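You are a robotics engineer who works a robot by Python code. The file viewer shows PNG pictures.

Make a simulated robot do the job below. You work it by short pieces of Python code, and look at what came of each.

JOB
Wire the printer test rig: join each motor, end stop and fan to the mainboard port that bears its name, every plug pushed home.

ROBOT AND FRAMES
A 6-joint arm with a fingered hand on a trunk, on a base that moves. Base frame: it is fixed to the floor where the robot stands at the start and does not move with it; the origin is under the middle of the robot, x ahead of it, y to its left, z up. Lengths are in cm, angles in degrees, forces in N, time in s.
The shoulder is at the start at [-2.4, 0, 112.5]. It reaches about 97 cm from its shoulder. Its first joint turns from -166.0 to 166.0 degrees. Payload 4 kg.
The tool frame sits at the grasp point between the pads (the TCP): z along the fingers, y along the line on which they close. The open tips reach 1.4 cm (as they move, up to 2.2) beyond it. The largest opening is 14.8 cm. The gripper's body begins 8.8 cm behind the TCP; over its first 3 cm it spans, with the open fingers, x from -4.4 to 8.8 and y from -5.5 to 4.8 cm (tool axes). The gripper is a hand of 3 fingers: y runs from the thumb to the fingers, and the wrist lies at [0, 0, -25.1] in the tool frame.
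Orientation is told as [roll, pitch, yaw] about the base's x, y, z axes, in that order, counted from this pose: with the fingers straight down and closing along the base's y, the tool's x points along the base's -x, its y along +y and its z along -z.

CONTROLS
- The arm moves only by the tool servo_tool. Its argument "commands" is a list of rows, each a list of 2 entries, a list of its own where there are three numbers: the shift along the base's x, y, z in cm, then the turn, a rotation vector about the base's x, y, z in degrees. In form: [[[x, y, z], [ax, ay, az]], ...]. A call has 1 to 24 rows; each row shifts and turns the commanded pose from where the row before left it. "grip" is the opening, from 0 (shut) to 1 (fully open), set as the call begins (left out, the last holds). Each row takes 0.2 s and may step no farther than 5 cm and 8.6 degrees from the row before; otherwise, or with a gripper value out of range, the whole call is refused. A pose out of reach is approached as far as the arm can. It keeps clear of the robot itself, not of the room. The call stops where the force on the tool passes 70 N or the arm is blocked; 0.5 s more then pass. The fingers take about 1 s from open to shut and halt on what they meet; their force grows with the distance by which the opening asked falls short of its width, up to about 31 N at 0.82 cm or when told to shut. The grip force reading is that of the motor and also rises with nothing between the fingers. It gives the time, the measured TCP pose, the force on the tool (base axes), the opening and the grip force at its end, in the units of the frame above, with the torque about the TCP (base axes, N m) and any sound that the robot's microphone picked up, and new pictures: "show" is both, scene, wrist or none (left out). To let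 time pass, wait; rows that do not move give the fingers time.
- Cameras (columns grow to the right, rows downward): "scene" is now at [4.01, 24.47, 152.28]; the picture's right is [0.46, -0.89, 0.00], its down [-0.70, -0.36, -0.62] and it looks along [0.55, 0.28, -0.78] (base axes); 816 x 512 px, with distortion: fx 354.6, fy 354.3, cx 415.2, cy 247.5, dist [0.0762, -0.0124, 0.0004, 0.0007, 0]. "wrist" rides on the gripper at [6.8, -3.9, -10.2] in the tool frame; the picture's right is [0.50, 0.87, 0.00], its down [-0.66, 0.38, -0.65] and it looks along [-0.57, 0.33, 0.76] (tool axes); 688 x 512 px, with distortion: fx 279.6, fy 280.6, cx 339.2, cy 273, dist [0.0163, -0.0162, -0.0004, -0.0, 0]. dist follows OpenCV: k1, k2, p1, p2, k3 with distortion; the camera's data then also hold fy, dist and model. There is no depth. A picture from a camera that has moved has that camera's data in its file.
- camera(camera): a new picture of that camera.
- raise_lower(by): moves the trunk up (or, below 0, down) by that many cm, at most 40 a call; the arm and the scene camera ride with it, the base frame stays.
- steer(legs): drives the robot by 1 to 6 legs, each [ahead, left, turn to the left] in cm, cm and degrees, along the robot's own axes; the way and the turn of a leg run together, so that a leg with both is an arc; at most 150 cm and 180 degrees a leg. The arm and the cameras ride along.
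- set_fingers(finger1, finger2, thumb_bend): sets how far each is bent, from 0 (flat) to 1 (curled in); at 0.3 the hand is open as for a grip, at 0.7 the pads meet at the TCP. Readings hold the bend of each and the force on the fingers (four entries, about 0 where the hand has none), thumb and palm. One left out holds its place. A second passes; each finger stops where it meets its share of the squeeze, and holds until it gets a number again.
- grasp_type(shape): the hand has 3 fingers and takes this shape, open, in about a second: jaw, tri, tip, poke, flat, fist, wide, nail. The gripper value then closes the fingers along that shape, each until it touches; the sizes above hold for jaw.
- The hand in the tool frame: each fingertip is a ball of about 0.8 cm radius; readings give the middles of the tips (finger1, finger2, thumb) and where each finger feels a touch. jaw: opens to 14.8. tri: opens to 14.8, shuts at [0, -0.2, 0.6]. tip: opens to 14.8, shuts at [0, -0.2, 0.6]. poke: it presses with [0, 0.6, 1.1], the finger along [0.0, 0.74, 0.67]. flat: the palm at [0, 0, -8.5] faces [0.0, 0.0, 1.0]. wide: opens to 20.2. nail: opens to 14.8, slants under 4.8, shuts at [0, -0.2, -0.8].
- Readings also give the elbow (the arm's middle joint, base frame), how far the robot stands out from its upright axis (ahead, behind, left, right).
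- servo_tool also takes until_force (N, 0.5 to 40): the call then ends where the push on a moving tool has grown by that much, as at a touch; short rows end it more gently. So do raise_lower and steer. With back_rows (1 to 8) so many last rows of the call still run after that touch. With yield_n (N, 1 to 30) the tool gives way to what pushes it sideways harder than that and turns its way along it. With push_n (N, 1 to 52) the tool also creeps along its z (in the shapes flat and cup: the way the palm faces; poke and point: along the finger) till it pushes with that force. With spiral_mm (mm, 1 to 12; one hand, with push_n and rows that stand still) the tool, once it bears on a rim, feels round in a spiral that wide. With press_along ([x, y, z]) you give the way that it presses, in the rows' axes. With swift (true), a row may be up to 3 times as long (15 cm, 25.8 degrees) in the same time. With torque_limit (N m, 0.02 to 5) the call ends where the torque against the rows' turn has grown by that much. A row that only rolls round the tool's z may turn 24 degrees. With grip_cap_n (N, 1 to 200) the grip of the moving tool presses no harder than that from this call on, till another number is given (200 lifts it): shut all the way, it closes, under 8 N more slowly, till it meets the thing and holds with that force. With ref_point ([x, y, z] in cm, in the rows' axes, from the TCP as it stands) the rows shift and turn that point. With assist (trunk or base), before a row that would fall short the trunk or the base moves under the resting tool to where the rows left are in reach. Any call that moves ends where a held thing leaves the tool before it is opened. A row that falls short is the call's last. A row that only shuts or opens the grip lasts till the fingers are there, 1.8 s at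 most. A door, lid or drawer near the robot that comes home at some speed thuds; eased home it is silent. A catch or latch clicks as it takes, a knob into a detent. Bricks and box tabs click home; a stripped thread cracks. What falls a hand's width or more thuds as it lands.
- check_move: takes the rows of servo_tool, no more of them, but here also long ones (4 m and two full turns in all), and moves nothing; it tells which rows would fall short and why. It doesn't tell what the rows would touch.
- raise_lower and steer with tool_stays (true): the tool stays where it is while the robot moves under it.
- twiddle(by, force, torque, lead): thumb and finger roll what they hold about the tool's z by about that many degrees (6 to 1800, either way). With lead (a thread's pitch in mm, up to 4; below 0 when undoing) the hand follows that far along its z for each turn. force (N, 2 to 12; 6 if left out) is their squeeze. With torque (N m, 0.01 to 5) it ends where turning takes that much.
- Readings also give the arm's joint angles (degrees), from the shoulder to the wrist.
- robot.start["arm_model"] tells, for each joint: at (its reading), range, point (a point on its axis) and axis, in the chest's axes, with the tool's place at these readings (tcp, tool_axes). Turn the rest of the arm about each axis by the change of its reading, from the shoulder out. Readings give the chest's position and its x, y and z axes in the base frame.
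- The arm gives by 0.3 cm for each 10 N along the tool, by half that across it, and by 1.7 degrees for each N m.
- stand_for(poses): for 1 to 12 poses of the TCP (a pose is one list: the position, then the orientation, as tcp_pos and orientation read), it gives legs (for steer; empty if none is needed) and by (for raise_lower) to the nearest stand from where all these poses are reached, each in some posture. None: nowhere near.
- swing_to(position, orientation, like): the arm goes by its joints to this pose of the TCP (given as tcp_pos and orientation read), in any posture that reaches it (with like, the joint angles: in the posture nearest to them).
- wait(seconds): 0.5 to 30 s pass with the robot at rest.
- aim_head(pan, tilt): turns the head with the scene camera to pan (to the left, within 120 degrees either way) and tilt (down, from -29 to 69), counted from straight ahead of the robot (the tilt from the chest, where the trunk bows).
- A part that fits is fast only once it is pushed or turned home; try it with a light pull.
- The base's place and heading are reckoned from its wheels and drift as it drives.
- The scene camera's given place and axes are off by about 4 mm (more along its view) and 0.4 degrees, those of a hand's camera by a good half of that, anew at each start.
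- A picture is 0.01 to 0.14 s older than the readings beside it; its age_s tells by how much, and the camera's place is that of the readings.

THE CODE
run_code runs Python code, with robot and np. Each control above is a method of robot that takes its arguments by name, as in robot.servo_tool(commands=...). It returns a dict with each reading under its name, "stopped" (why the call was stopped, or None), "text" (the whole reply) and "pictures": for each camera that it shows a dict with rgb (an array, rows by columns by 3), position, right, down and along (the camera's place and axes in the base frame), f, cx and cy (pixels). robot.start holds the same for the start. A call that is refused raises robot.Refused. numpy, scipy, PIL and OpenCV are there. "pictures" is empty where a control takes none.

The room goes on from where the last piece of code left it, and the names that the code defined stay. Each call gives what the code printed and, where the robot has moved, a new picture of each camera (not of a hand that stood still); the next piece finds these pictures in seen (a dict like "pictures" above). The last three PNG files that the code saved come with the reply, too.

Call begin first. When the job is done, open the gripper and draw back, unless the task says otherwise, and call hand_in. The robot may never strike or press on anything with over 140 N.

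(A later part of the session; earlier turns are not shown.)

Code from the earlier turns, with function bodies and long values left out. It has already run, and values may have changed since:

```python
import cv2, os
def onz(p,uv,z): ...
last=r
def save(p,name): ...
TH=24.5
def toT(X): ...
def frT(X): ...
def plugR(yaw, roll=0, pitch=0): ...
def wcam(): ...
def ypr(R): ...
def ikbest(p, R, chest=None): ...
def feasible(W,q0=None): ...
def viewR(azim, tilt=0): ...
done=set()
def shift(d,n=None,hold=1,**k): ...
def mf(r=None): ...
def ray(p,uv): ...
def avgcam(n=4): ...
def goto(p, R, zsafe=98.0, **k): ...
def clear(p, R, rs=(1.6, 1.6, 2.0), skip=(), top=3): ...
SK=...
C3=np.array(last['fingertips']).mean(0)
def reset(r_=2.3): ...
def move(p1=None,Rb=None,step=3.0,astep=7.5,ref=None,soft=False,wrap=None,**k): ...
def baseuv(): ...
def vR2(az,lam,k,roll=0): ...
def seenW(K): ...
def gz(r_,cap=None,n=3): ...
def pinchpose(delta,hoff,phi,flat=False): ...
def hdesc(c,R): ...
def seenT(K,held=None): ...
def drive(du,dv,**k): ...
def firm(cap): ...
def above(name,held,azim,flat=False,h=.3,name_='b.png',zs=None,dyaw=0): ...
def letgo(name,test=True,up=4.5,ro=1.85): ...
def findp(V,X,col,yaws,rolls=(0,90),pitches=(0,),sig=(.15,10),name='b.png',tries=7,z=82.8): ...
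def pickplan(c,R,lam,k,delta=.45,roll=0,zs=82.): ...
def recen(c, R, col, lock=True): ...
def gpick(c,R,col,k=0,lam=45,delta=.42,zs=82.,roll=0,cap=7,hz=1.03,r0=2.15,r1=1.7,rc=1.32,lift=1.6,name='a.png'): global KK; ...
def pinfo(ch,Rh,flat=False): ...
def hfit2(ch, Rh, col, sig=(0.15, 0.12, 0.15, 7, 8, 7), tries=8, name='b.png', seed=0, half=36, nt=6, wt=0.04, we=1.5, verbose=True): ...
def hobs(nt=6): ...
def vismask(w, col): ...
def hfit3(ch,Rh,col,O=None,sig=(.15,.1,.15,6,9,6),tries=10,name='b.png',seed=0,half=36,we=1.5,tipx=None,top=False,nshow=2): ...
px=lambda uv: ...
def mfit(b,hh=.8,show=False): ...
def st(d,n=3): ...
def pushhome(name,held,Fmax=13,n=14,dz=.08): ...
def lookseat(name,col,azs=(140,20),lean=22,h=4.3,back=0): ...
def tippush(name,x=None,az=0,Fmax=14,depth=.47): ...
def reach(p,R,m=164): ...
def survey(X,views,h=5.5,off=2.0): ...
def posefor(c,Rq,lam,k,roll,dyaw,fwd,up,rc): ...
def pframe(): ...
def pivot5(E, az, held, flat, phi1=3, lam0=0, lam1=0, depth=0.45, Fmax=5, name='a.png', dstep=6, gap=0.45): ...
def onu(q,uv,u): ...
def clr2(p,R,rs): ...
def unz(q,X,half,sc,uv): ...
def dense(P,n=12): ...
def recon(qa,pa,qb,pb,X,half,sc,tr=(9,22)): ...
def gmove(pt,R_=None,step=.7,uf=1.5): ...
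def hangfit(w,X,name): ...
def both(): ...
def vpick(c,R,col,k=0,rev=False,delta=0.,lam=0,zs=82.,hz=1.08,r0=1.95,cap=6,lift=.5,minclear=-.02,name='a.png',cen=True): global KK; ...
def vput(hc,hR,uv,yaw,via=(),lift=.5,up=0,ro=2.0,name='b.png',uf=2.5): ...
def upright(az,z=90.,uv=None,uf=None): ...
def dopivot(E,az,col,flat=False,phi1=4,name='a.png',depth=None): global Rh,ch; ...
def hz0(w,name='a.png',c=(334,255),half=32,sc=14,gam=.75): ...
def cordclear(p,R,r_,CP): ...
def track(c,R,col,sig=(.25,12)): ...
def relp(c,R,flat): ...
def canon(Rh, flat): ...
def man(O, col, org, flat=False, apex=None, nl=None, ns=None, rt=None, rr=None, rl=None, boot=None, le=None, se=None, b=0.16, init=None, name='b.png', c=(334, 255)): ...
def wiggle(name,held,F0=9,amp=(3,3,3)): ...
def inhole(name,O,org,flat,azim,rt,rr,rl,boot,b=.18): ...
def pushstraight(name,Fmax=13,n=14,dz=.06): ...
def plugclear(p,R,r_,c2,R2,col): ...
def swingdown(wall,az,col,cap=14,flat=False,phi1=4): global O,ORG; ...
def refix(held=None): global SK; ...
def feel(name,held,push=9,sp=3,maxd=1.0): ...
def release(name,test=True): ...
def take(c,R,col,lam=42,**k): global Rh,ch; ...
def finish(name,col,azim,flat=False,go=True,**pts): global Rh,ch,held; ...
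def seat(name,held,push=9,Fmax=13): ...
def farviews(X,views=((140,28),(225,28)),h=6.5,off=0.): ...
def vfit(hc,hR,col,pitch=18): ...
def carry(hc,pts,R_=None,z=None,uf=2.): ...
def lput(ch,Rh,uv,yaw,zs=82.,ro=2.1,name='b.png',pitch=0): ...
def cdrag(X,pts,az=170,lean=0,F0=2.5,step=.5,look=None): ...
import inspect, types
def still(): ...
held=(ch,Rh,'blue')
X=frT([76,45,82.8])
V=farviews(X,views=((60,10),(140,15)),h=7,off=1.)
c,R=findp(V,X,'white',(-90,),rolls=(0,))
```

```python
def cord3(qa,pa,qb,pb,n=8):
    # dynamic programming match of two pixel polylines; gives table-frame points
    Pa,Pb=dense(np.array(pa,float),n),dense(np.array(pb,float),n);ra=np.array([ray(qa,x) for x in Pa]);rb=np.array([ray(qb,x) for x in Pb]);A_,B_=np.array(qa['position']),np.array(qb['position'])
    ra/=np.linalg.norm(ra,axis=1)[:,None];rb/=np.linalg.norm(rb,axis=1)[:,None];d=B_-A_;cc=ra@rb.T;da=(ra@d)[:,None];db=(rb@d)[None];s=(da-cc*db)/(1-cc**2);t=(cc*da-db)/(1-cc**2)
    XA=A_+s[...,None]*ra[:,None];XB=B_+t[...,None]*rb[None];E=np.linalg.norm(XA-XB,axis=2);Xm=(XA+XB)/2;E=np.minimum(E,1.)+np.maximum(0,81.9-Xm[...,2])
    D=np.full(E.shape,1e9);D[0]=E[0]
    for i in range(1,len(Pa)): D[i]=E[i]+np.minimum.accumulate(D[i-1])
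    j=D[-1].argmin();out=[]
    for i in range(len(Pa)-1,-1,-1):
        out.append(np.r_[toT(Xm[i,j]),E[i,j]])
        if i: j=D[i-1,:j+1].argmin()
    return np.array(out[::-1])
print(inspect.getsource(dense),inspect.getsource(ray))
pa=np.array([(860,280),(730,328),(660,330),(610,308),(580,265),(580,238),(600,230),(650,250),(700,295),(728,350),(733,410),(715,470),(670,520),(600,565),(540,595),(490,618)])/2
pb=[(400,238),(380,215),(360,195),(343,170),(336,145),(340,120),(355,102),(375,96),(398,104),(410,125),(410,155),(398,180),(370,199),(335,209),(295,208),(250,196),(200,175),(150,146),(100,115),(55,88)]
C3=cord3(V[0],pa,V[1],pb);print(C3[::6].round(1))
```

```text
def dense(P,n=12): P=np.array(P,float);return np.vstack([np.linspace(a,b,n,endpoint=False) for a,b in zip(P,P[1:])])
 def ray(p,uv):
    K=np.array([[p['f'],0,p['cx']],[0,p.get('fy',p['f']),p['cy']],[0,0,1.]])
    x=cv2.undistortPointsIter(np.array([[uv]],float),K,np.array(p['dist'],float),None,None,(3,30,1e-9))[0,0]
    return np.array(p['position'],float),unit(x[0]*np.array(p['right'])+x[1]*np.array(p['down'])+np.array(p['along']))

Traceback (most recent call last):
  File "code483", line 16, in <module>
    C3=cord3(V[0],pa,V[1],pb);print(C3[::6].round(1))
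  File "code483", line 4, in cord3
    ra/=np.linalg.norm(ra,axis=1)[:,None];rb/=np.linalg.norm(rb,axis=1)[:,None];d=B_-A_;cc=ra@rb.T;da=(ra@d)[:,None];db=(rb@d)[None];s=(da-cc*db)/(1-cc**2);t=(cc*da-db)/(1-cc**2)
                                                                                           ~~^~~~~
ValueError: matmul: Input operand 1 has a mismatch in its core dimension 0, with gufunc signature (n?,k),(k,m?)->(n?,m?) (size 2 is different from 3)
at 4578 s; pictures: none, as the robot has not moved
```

```python
def cord3(qa,pa,qb,pb,n=8):
    Pa,Pb=dense(np.array(pa,float),n),dense(np.array(pb,float),n);ra=np.array([ray(qa,x)[1] for x in Pa]);rb=np.array([ray(qb,x)[1] for x in Pb]);A_,B_=np.array(qa['position']),np.array(qb['position'])
    d=B_-A_;cc=ra@rb.T;da=(ra@d)[:,None];db=(rb@d)[None];s=(da-cc*db)/(1-cc**2);t=(cc*da-db)/(1-cc**2)
    XA=A_+s[...,None]*ra[:,None];XB=B_+t[...,None]*rb[None];E=np.linalg.norm(XA-XB,axis=2);Xm=(XA+XB)/2;E=np.minimum(E,1.)+np.maximum(0,81.9-Xm[...,2])
    D=np.full(E.shape,1e9);D[0]=E[0]
    for i in range(1,len(Pa)): D[i]=E[i]+np.minimum.accumulate(D[i-1])
    j=D[-1].argmin();out=[]
    for i in range(len(Pa)-1,-1,-1):
        out.append(np.r_[toT(Xm[i,j]),E[i,j]])
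        if i: j=D[i-1,:j+1].argmin()
    return np.array(out[::-1])
C3=cord3(V[0],pa,V[1],pb);print(C3[::6].round(1))
print(toT(onz(V[0],[200,0],82.2)),toT(onz(V[0],[270,100],82.2)),toT(onz(V[0],[627,52],82.8)))
```

```text
[[81.4 45.5 85.5  0. ]
 [78.6 44.4 83.   0. ]
 [76.5 44.7 82.3  0. ]
 [75.2 45.5 82.2  0. ]
 [74.6 46.7 82.3  0. ]
 [74.6 47.8 82.3  0. ]
 [74.9 48.5 82.5  0. ]
 [76.  49.4 84.7  0. ]
 [76.3 49.2 84.4  0. ]
 [77.1 48.7 85.1  0. ]
 [77.6 47.8 85.4  0.1]
 [77.8 46.7 85.4  0.1]
 [77.8 45.2 85.3  0.1]
 [77.2 44.  85.4  0. ]
 [76.3 42.5 85.3  0. ]
 [74.7 40.9 84.9  0. ]
 [72.2 38.9 84.   0. ]
 [68.6 37.6 83.4  0.1]
 [68.6 40.4 86.5  0.2]
 [68.6 42.3 88.4  0.2]]
[74.61 54.56 82.2 ] [74.64 50.01 82.2 ] [90.8 43.5 82.8]
at 4578 s; pictures: none, as the robot has not moved
```

```python
gz(2.9,200);gz(2.3);K=np.array(last['fingertips']).mean(0);Rg=vR2(150,0,0)
P=frT([77.0,44.4,84.85]);print(clear(P-Rg@K,Rg,(2.3,)*3),ikbest(P-Rg@K,Rg))
goto(P+[0,0,5]-Rg@K,Rg);g=[wcam()];move(P+[0,0,1.8]-Rg@K,Rg,step=.8);shift(P+[0,0,.1]-seenW(K),n=4,hold=3);g.append(wcam());print(toT(seenW(K)).round(2),mf().round(1))
save(np.hstack([q['rgb'] for q in g]),'a.png')
```

```text
[(0.07, 'dYSstop', 'f22'), (0.13, 'board', 'f20'), (1.93, 'table', 'f10')] (array([ 2., 63.,  0., 43.,  0., 66., 87.]), True)
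[77.13 44.54 85.07] [ 0.1  0.3 -0. ]
at 4586 s; pictures: scene, wrist, a.png
```

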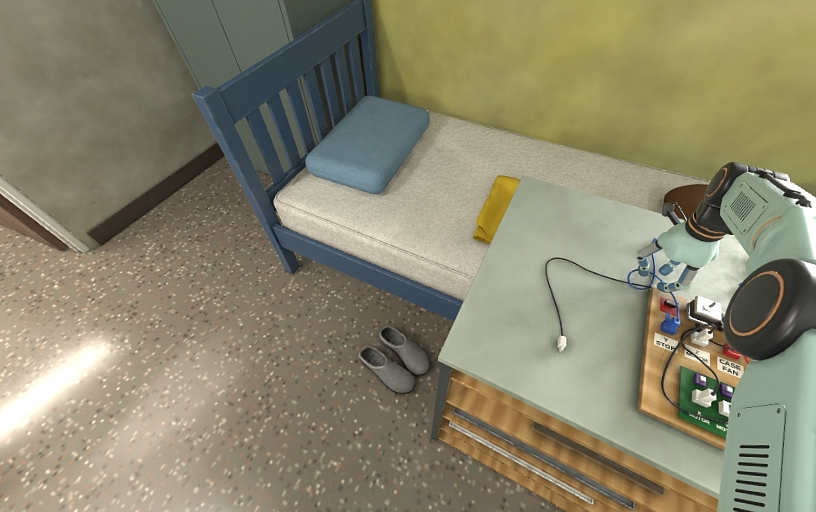

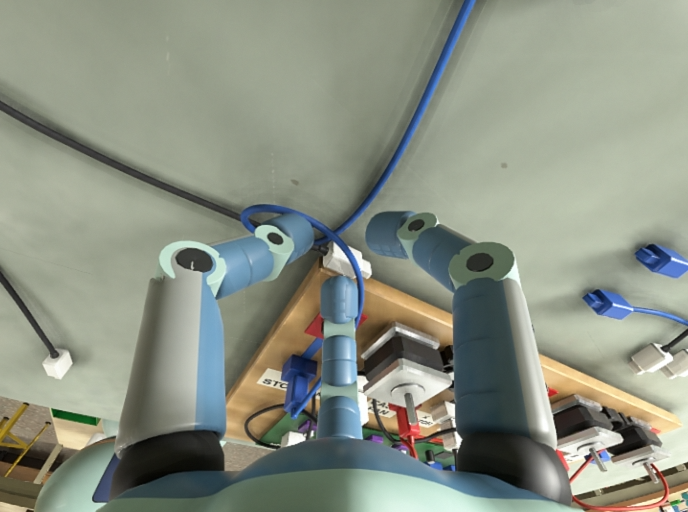

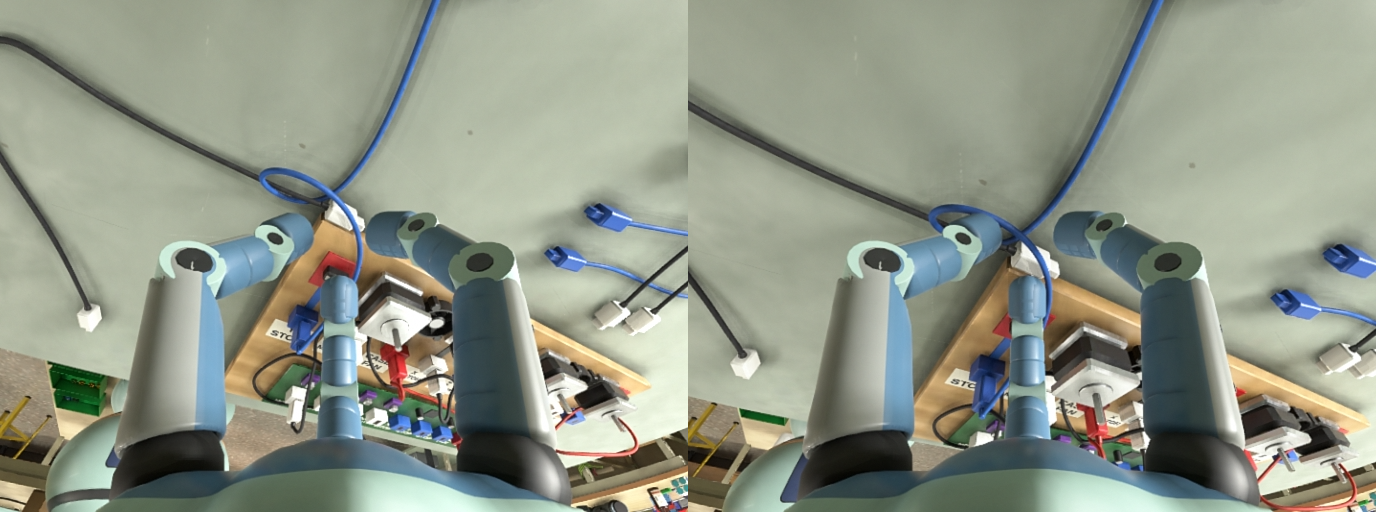

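```python
gz(1.2,4,4);K=np.array(last['fingertips']).mean(0);g=[wcam()];print(last['finger forces'])
for pt in ([76.5,46.5,85.3],[74,49,85.5],[70,51.5,85.5],[66,52.5,85.3]):
    if not gmove(pt): break
    g.append(wcam())
save(np.vstack([np.hstack([q['rgb'][50:400,120:560] for q in g[:3]]),np.hstack([q['rgb'][50:400,120:560] for q in (g+g)[2:5]])]),'a.png')
```

```text
[0.0, 0.1, 0.0, 0.0, 0.0, 0.0]
[76.5, 46.5, 85.3] True [ 0.   0.2 -0.3] []
[74, 49, 85.5] True [-0.3  0.1  0. ] []
[70, 51.5, 85.5] True [-0.1  0.3  0.1] []
[66, 52.5, 85.3] True [ 0.1 -0.   0.3] []
at 4598 s; pictures: scene, wrist, a.png
```

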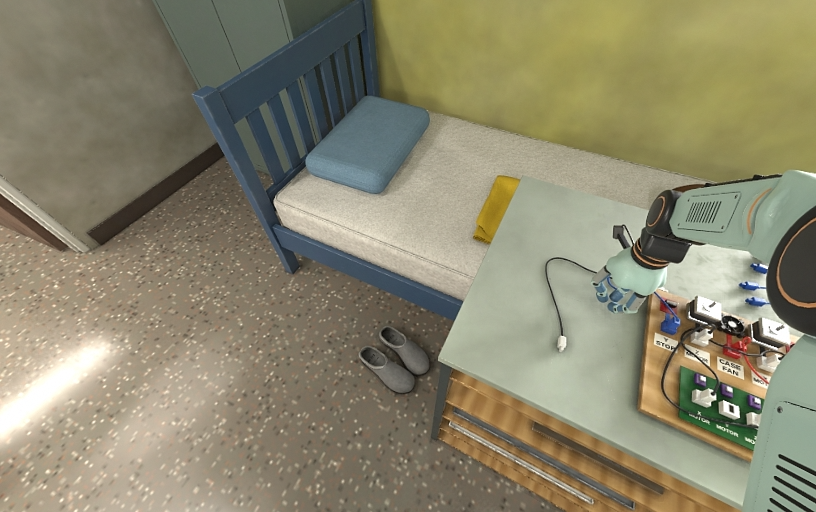

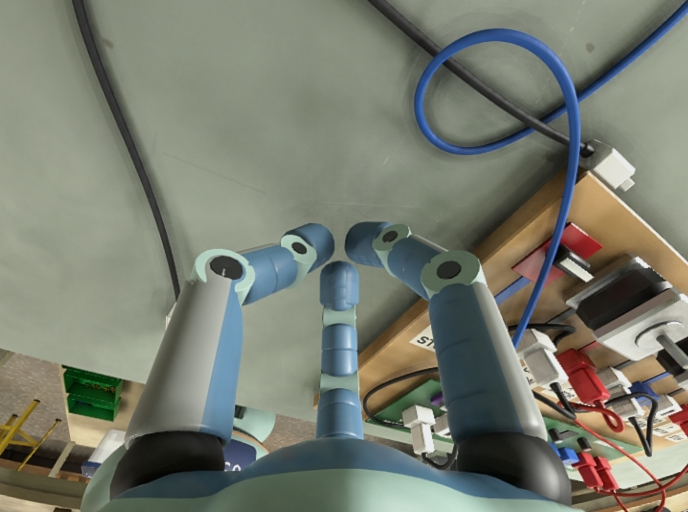

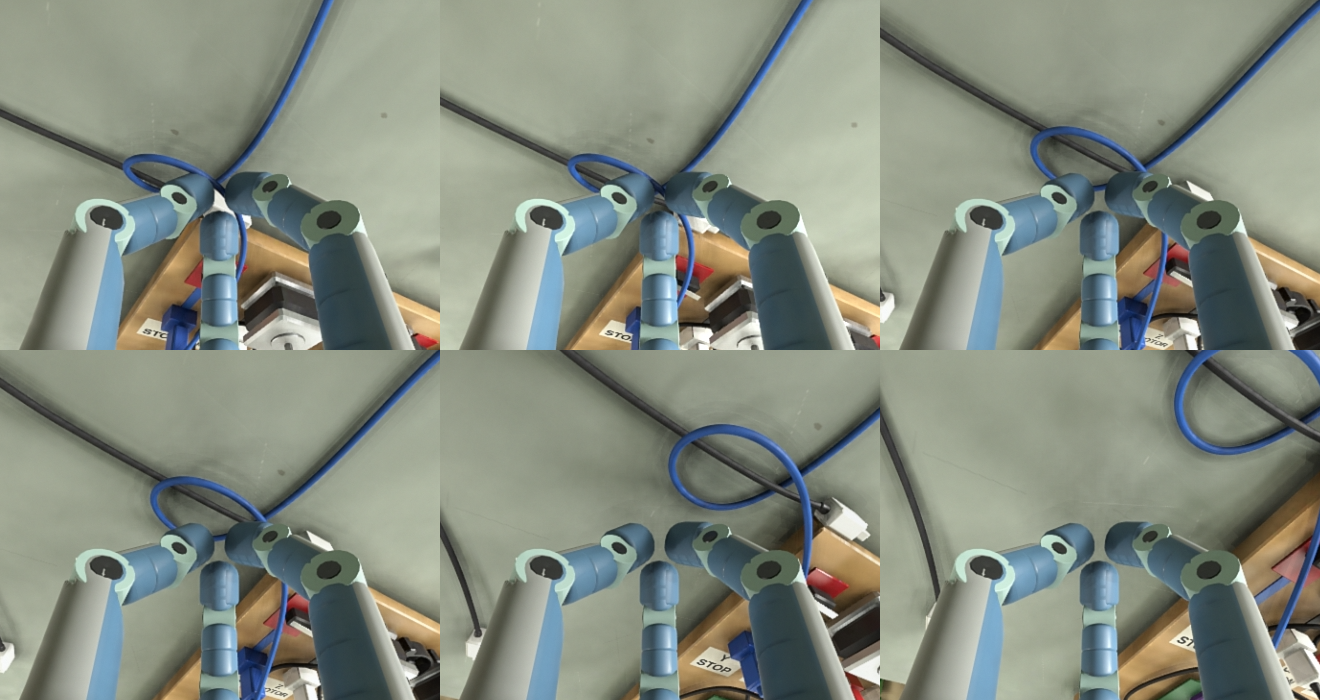

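```python
shift([0,0,4],n=4);reset(2.8)
X=frT([74.5,48,83.5]);V=farviews(X,views=((30,5),(125,15)),h=8,off=1.)
save(cv2.resize(V[0]['rgb'][0:400,100:600],None,fx=2,fy=2,interpolation=cv2.INTER_CUBIC),'a.png');save(cv2.resize(V[1]['rgb'][0:400,100:600],None,fx=2,fy=2,interpolation=cv2.INTER_CUBIC),'b.png')
```

```text
at 4607 s; pictures: scene, wrist, a.png, b.png
```

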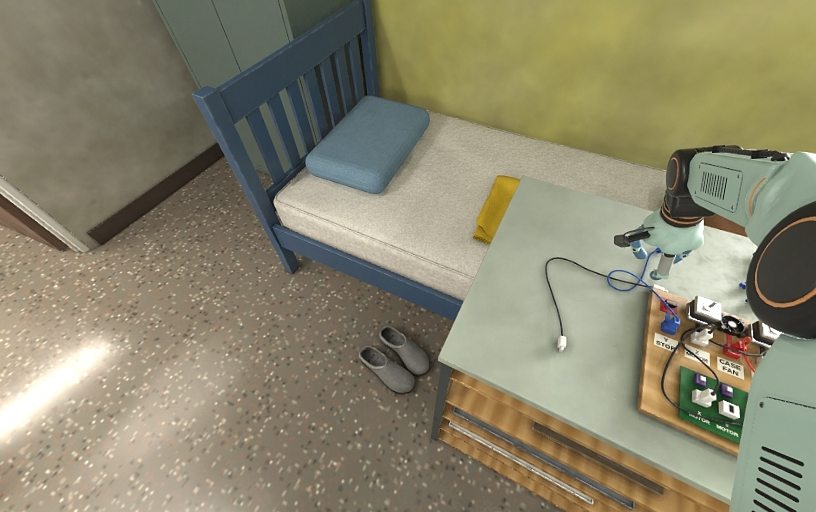

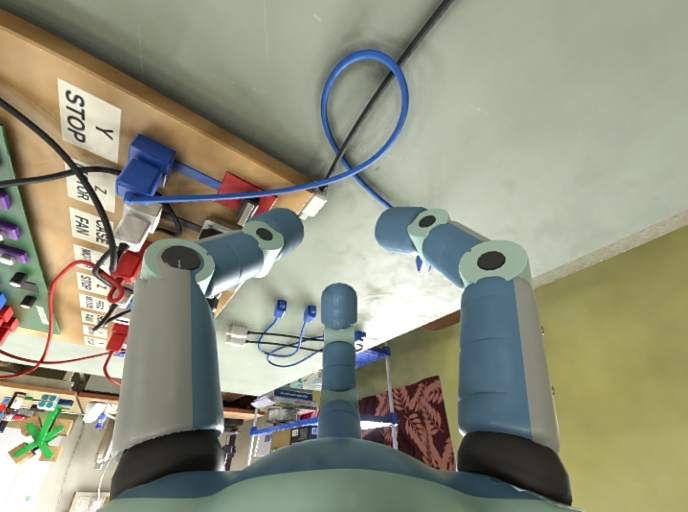

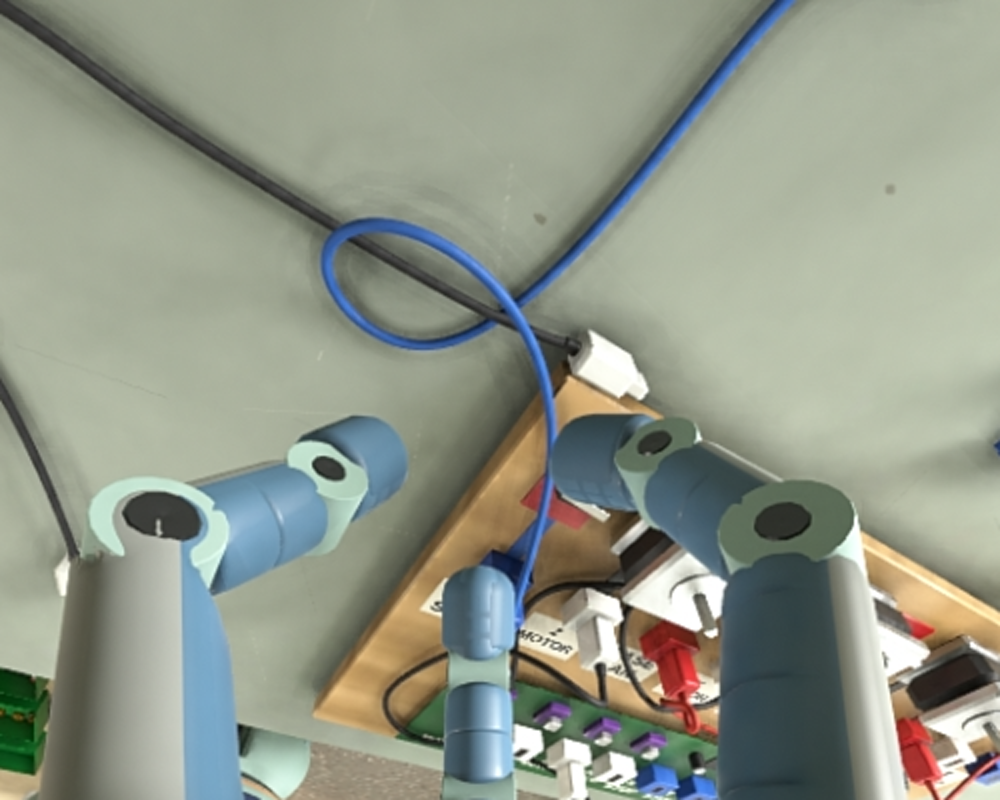

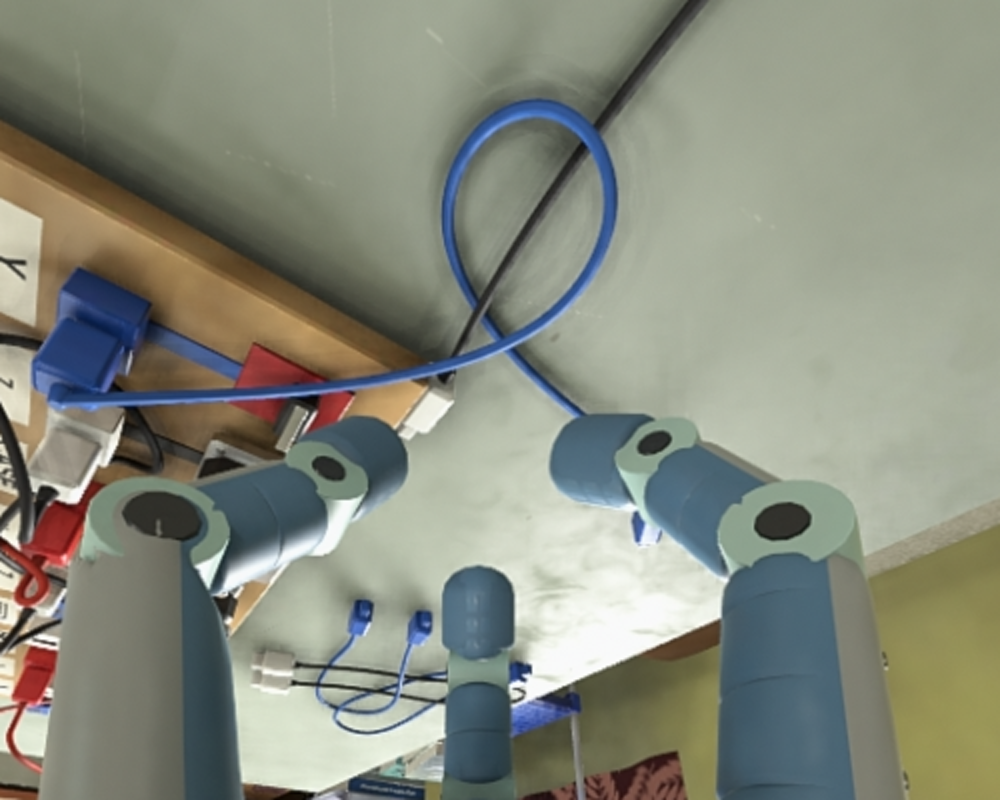

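```python
pa=np.array([(700,105),(610,215),(520,302),(470,335),(420,345),(370,328),(335,290),(328,255),(345,232),(385,225),(440,243),(495,285),(530,340),(548,400),(552,460),(540,530),(522,595)])/2+[100,0]
pb=np.array([(600,428),(575,410),(510,352),(470,295),(448,230),(455,175),(490,125),(540,107),(585,128),(608,180),(605,240),(570,297),(510,342),(430,371),(330,388),(200,397),(65,400)])/2+[100,0]
C3=cord3(V[0],pa,V[1],pb);L=np.r_[0,np.cumsum(np.linalg.norm(np.diff(C3[:,:3],axis=0),axis=1))];print(np.c_[C3,L][::6].round(1))
```

```text
[[82.7 45.5 81.8  0.2  0. ]
 [80.3 45.9 82.3  0.2  2.9]
 [77.6 46.3 82.   0.   5.7]
 [76.  47.7 84.4  0.1  9. ]
 [74.3 48.  83.2  0.  13.3]
 [72.9 48.8 82.2  0.  15.3]
 [72.4 50.1 82.   0.  16.8]
 [72.4 51.4 82.   0.  18.3]
 [73.  52.5 82.3  0.  19.6]
 [73.8 52.9 82.4  0.  20.6]
 [75.1 52.8 84.2  0.  23.7]
 [75.5 52.5 83.6  0.  24.6]
 [76.2 51.8 83.9  0.  25.6]
 [76.4 50.7 83.8  0.  26.9]
 [76.4 49.2 83.9  0.1 28.3]
 [76.1 47.8 83.8  0.1 29.9]
 [75.4 46.4 83.7  0.1 31.5]
 [74.2 45.  83.9  0.1 33.3]
 [73.  43.9 84.1  0.1 35.3]
 [71.5 42.9 84.6  0.  37.5]
 [69.7 42.3 85.5  0.1 40.1]
 [67.7 41.6 86.3  0.  42.7]]
at 4607 s; pictures: none, as the robot has not moved
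```

```python
g=cdrag(frT([72.45,51.2,82]),[(68.5,52.5),(64.5,53.5)],az=170);reset(3.0);shift([0,0,2],n=2,hold=2);w=avgcam(2)
save(np.hstack([q['rgb'][0:400,100:600] for q in g[-2:]+[w]]),'a.png')
```

```text
pressed [72.49 51.2  83.12] [0.7 0.8 4.6]
[[1.5, -0.7, 3.3], [1.3, 0.0, 2.1], [0.3, -0.3, 1.0], [2.5, -1.1, 5.3]]
at 4630 s; pictures: scene, wrist, a.png
```

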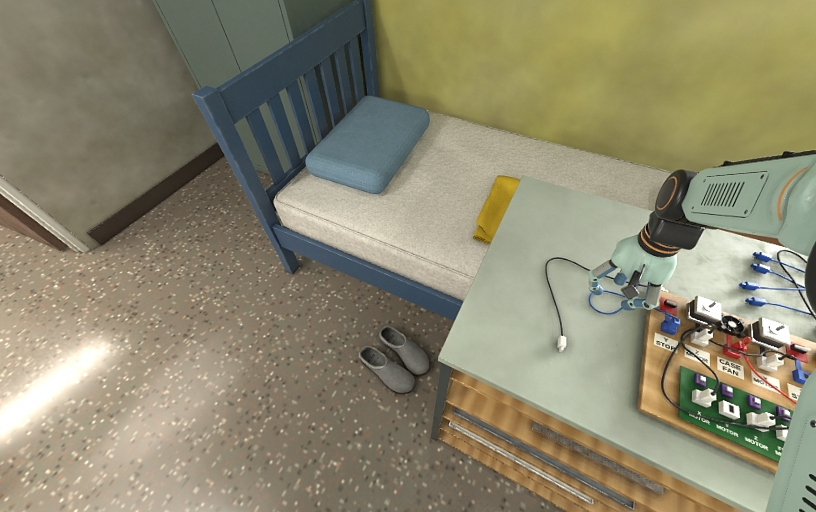

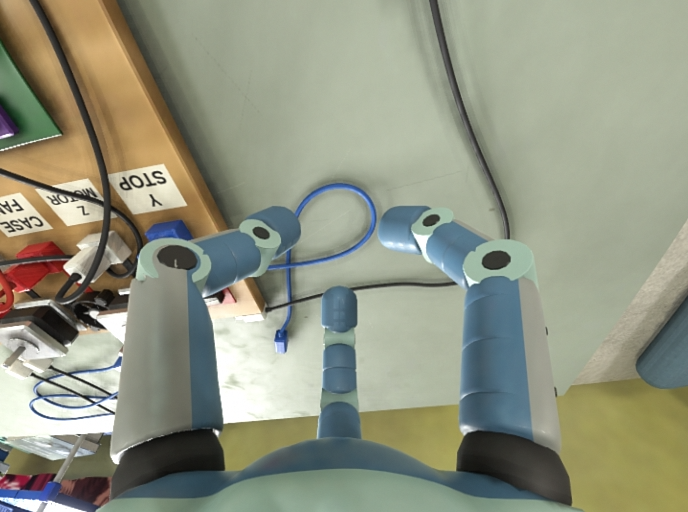

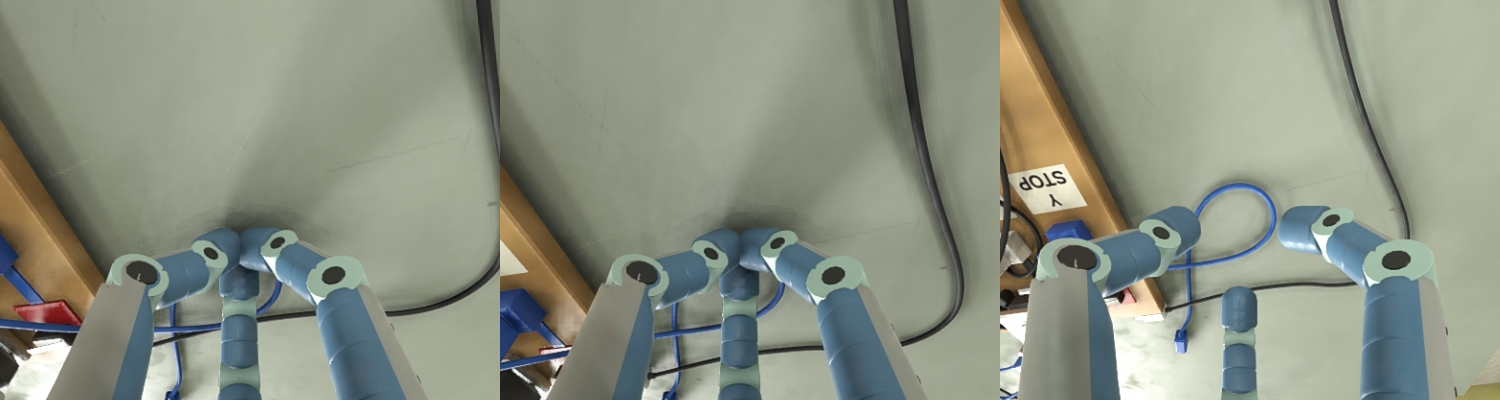

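```python
print(toT(onz(w,[281,340],82.8)),[toT(onz(w,q,82.2)).round(1).tolist() for q in ([290,303],[380,286],[440,283],[505,220],[470,130],[435,10])])
for yaw in (-90,-75,-60):
  c_=frT([75.,48,82.8]);p_,R_=pickplan(c_,plugR(TH+yaw),42,0)
  for du,dv in ((0,-20),(0,-10),(0,0),(0,10),(0,20)):
    ck={'chest axes':last['chest axes'],'chest position':np.array(last['chest position'])+frT([du,dv,0])};print(yaw,du,dv,ikbest(p_,R_,ck))
```

```text
[80.37 44.52 82.8 ] [[75.5, 46.9, 82.2], [74.7, 55.7, 82.2], [75.3, 61.2, 82.2], [69.4, 65.7, 82.2], [62.4, 62.2, 82.2], [56.5, 59.8, 82.2]]
-90 0 -20 (array([ -29.,   81.,    0.,   21.,  -38.,   94., -176.]), False)
-90 0 -10 (array([ -22.,   78.,    0.,   26.,  -41.,   87., -180.]), False)
-90 0 0 (array([-15.,  72.,   0.,  38., -43.,  79., 179.]), True)
-90 0 10 (array([ -6.,  68.,   0.,  48., -46.,  70., 178.]), True)
-90 0 20 (array([  2.,  67.,   0.,  50., -48.,  64., 173.]), True)
-75 0 -20 (array([-30.,  80.,   0.,  23., -44.,  85., 175.]), False)
-75 0 -10 (array([-23.,  69.,   0.,  45., -47.,  73., 178.]), True)
-75 0 0 (array([-15.,  62.,   0.,  60., -52.,  62., 180.]), True)
-75 0 10 (array([ -6.,  59.,   0.,  66., -56.,  54., 178.]), True)
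-75 0 20 (array([  3.,  59.,   0.,  67., -58.,  48., 173.]), True)
-60 0 -20 (array([-31.,  70.,   0.,  45., -50.,  69., 174.]), True)
-60 0 -10 (array([-23.,  61.,   0.,  64., -57.,  57., 179.]), True)
-60 0 0 (array([ -14.,   56.,    0.,   75.,  -63.,   49., -180.]), True)
-60 0 10 (array([ -5.,  54.,   0.,  80., -69.,  41., 180.]), True)
-60 0 20 (array([  4.,  54.,   0.,  80., -72.,  35., 176.]), True)
at 4630 s; pictures: none, as the robot has not moved
```

```python
g=cdrag(frT([74.7,54.,82]),[(74.7,57.6)],az=100);reset(2.8);shift([0,0,2],n=2,hold=2)
X=frT([75.3,46.8,82.8]);V=farviews(X,views=((60,10),(140,15)),h=7,off=1.)
c,R=findp(V,X,'white',(-90,),rolls=(0,90));print(toT(c).round(2),ypr(R).round())
save(cv2.resize(V[0]['rgb'],None,fx=2,fy=2,interpolation=cv2.INTER_CUBIC),'a.png')
for k_ in (2,1):
  p_,R_=pickplan(c,R,42,k_);print(k_,ikbest(p_,R_),clear(p_,R_,(2.15,)*3))
```

```text
pressed [74.82 53.95 83.28] [ 0.3 -0.7  4.1]
[[-0.2, -1.9, 3.1], [-0.2, -1.4, 3.4]]
efit [(-122, [74.83, 46.96, 82.7], [-98.0, 0.0, 5.0]), (-120, [74.84, 46.95, 82.67], [-99.0, 1.0, 5.0]), (-120, [74.84, 46.96, 82.68], [-100.0, -1.0, 4.0])]
[74.83 46.96 82.7 ] [-98.   0.   5.]
2 (array([-13.,  85.,   0.,  12., -40.,  93., -65.]), True) [(-0.11, 'table', 'f10'), (0.44, 'board', 'th0'), (1.79, 'dYSstop', 'th1')]
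1 (array([-13.,  85.,   0.,  12., -40.,  93.,  55.]), True) [(-0.11, 'table', 'f10'), (0.44, 'board', 'f20'), (1.79, 'dYSstop', 'f21')]
at 4654 s; pictures: scene, wrist, b.png, a.png
```

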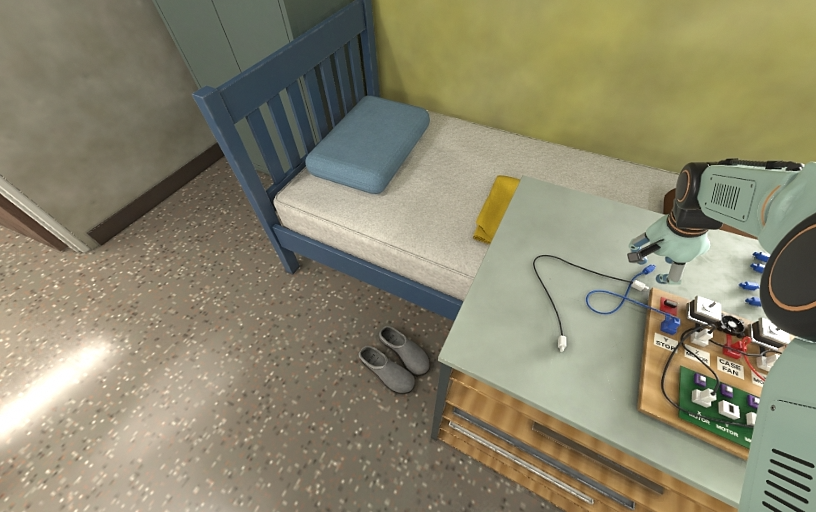

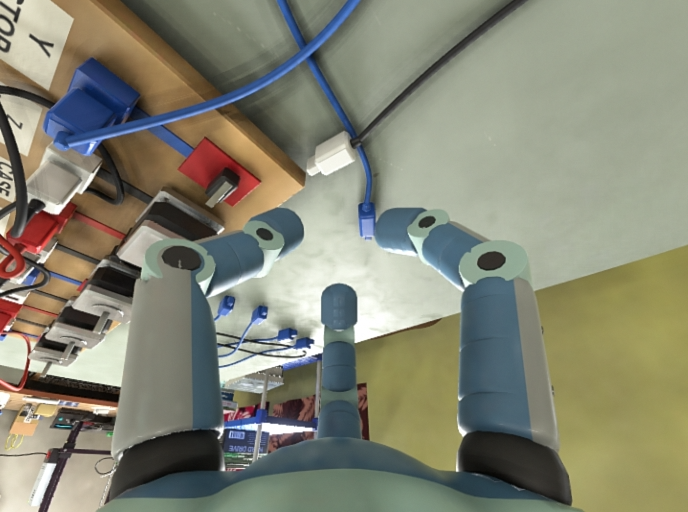

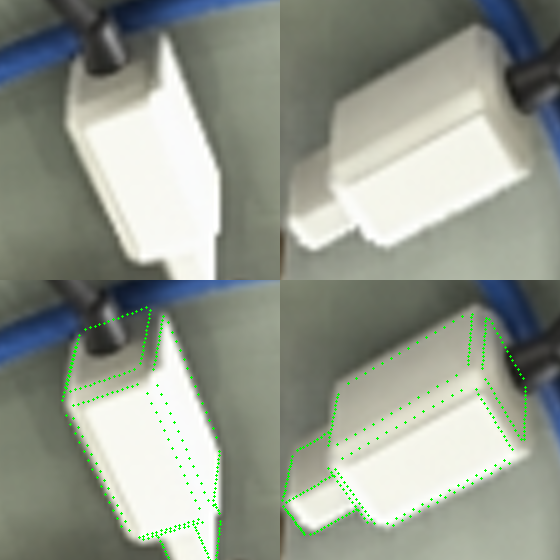

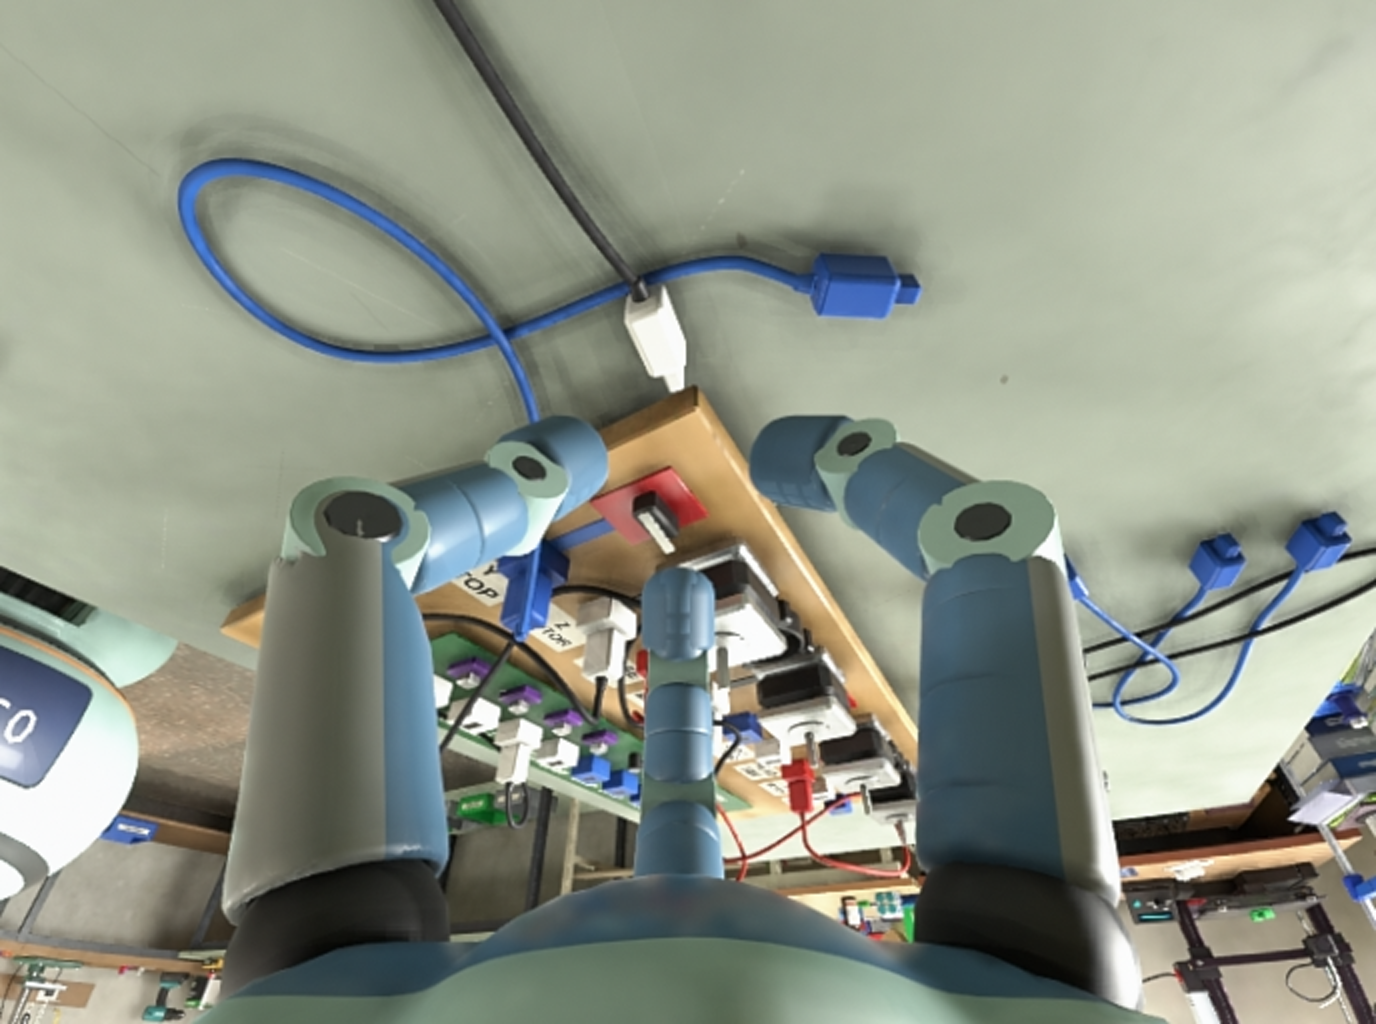

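```python
am=robot.start['arm_model'];print([j['range'] for j in (am['joints'] if 'joints' in am else am) if isinstance(j,dict)] if not isinstance(am,str) else am)
print(baseuv())
for lam in (42,34,28):
  p_,R_=pickplan(c,R,lam,0)
  for du,dv in ((0,10),(0,20),(0,28),(0,36)):
    ck={'chest axes':last['chest axes'],'chest position':np.array(last['chest position'])+frT([du,dv,0])};print(lam,du,dv,ikbest(p_,R_,ck))
```

```text
[]
[ 9.68 47.96]
42 0 10 (array([ -5.,  74.,   0.,  35., -42.,  79., 177.]), True)
42 0 20 (array([  3.,  73.,   0.,  36., -44.,  73., 172.]), True)
42 0 28 (array([  9.,  77.,   0.,  28., -43.,  72., 164.]), True)
42 0 36 (array([ 15.,  87.,   0.,   6., -40.,  76., 151.]), False)
34 0 10 (array([ -3.,  69.,   0.,  41., -35.,  73., 175.]), True)
34 0 20 (array([  5.,  70.,   0.,  39., -36.,  69., 168.]), True)
34 0 28 (array([ 11.,  75.,   0.,  29., -35.,  70., 159.]), True)
34 0 36 (array([ 18.,  89.,   0.,  -1., -31.,  79., 145.]), False)
28 0 10 (array([ -1.,  66.,   0.,  44., -30.,  69., 172.]), True)
28 0 20 (array([  7.,  68.,   0.,  41., -30.,  67., 163.]), True)
28 0 28 (array([ 13.,  74.,   0.,  29., -28.,  70., 154.]), True)
28 0 36 (array([ 19.,  76.,   0.,  26., -26.,  67., 148.]), False)
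at 4654 s; pictures: none, as the robot has not moved
```

```python
print(am)
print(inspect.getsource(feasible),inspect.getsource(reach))
s=seen['scene'];print([toT(onz(s,q,3)).round() for q in ([365,355],[410,385],[385,333],[425,368],[290,272])],last['stands out'])
```

```text
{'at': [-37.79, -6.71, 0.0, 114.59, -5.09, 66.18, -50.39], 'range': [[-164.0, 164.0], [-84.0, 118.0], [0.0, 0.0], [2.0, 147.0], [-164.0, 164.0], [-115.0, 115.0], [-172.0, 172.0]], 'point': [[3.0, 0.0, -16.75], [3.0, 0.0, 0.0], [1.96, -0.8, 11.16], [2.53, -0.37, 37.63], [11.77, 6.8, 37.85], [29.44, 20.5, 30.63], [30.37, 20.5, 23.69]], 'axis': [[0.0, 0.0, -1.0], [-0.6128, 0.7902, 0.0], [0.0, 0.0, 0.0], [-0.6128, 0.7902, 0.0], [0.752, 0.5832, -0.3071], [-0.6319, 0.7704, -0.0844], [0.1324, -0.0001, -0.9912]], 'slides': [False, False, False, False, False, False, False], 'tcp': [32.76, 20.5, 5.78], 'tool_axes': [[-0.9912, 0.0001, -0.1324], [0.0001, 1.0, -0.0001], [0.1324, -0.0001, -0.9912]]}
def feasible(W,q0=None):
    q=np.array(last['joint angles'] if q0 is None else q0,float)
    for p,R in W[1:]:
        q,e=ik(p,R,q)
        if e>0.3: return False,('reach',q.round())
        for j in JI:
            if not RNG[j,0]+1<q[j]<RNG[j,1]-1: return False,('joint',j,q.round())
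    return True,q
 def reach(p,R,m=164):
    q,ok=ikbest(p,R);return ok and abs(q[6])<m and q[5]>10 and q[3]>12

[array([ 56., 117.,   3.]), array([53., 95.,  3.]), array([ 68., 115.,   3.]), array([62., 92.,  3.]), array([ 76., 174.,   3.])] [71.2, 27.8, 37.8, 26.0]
at 4654 s; pictures: none, as the robot has not moved
```

```python
move(frT([68,56,96]),viewR(60,5));drive(-.2,23);print(baseuv())
V=farviews(X,views=((40,10),(130,15)),h=7,off=1.)
c,R=findp(V,X,'white',(-95,),rolls=(0,));print(toT(c).round(2),ypr(R).round());refix();print(SK['dYS'].round(2))
for lam in (42,38,35,32):
  p_,R_=pickplan(c,R,lam,0);print(lam,ikbest(p_,R_),ikbest(p_+[0,0,4],R_),clear(p_,R_,(2.15,)*3))
```

```text
base [ 9.47 71.42] 24.4 None
[ 9.47 71.42]
skip view 40
efit [(-76, [74.75, 46.83, 82.81], [-100.0, -1.0, 0.0]), (-76, [74.76, 46.81, 82.79], [-100.0, -1.0, 0.0]), (-75, [74.78, 46.78, 82.74], [-100.0, -2.0, 1.0])]
[74.75 46.83 82.81] [-100.   -1.    0.]
no board fix STALE
[65.41 41.41 85.11]
42 (array([  6.,  76.,   0.,  29., -43.,  75., 168.]), True) (array([  6.,  71.,   0.,  34., -43.,  76., 168.]), True) [(-0.11, 'table', 'f20'), (0.38, 'board', 'f10'), (1.62, 'dYSstop', 'f11')]
38 (array([  7.,  74.,   0.,  32., -39.,  73., 167.]), True) (array([  7.,  70.,   0.,  35., -39.,  74., 166.]), True) [(-0.09, 'table', 'f20'), (0.19, 'board', 'f10'), (1.44, 'dYSstop', 'f11')]
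35 (array([  8.,  73.,   0.,  33., -36.,  72., 165.]), True) (array([  8.,  69.,   0.,  36., -36.,  73., 164.]), True) [(-0.08, 'table', 'f20'), (0.05, 'board', 'f10'), (1.32, 'dYSstop', 'f11')]
32 (array([  9.,  72.,   0.,  34., -33.,  71., 163.]), True) (array([  9.,  68.,   0.,  36., -33.,  72., 162.]), True) [(-0.1, 'board', 'f10'), (-0.06, 'table', 'f20'), (1.15, 'dYSstop', 'f12')]
at 4663 s; pictures: scene, wrist, b.png
```

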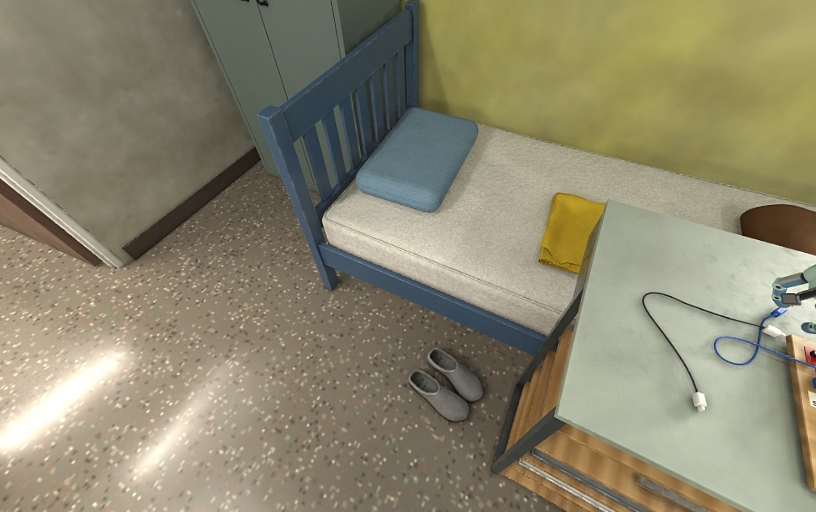

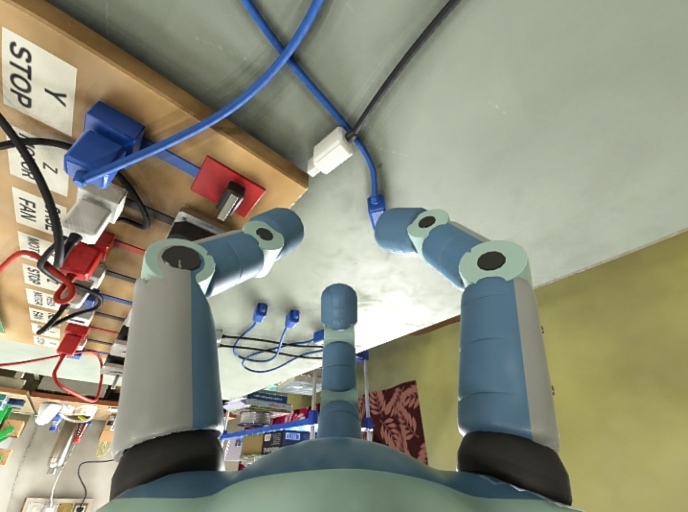

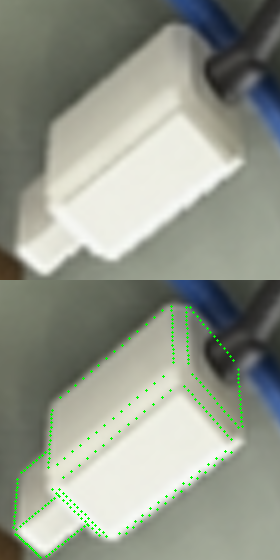

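```python
R=plugR(TH-99);take(c,R,'white',lam=40)
```

```text
clear [(0.22, 'table', 'f20'), (0.57, 'board', 'f10'), (1.57, 'dYSstop', 'f11')]
recen [ 0.24 -0.23] -3.0 -55.6
height 1.04 tips [[1.47, -0.05, 0.46], [-0.9, 1.41, 0.48], [-0.81, -1.22, 0.51]] touch [None, [-0.83, 0.61, 0.51], [-0.76, -0.69, 0.53]] ff [0.1, 0.4, 0.4] gf 0.4 F [-0.2  0.2  0.4]
tips [[1.08, 0.08, 0.31], [-0.73, 1.26, 0.5], [-0.68, -1.19, 0.49]] touch [[0.75, 0.25, 1.13], [-0.7, 0.49, 0.57], [-0.74, -0.7, 0.5]] ff [0.9, 3.3, 3.3] gf 5.0 F [-0.2 -0.1 -0.1]
tips [[1.02, -0.05, 0.27], [-0.7, 1.09, 0.45], [-0.68, -1.19, 0.49]] touch [[0.76, -0.35, 1.1], [-0.75, 0.54, 0.52], [-0.72, -0.66, 0.49]] ff [0.9, 4.6, 4.4] gf 6.0 F [ 0.1 -0.1  0.1]
-19.1 {'c': [-0.47, -0.08, 1.07], 'phi': 45.8, 'yaw': -0.2, 'roll': 0.9}
-18.7 {'c': [-0.45, -0.11, 1.02], 'phi': 45.4, 'yaw': -0.5, 'roll': 0.4}
-17.9 {'c': [-0.43, -0.05, 1.09], 'phi': 42.8, 'yaw': 1.1, 'roll': 2.6}
pinch in plug [[-0.6, -1.16, 0.31], [-0.55, 1.12, 0.26]]
[ 0.57  0.28 45.84]
at 4684 s; pictures: scene, wrist, a.png, b.png
```

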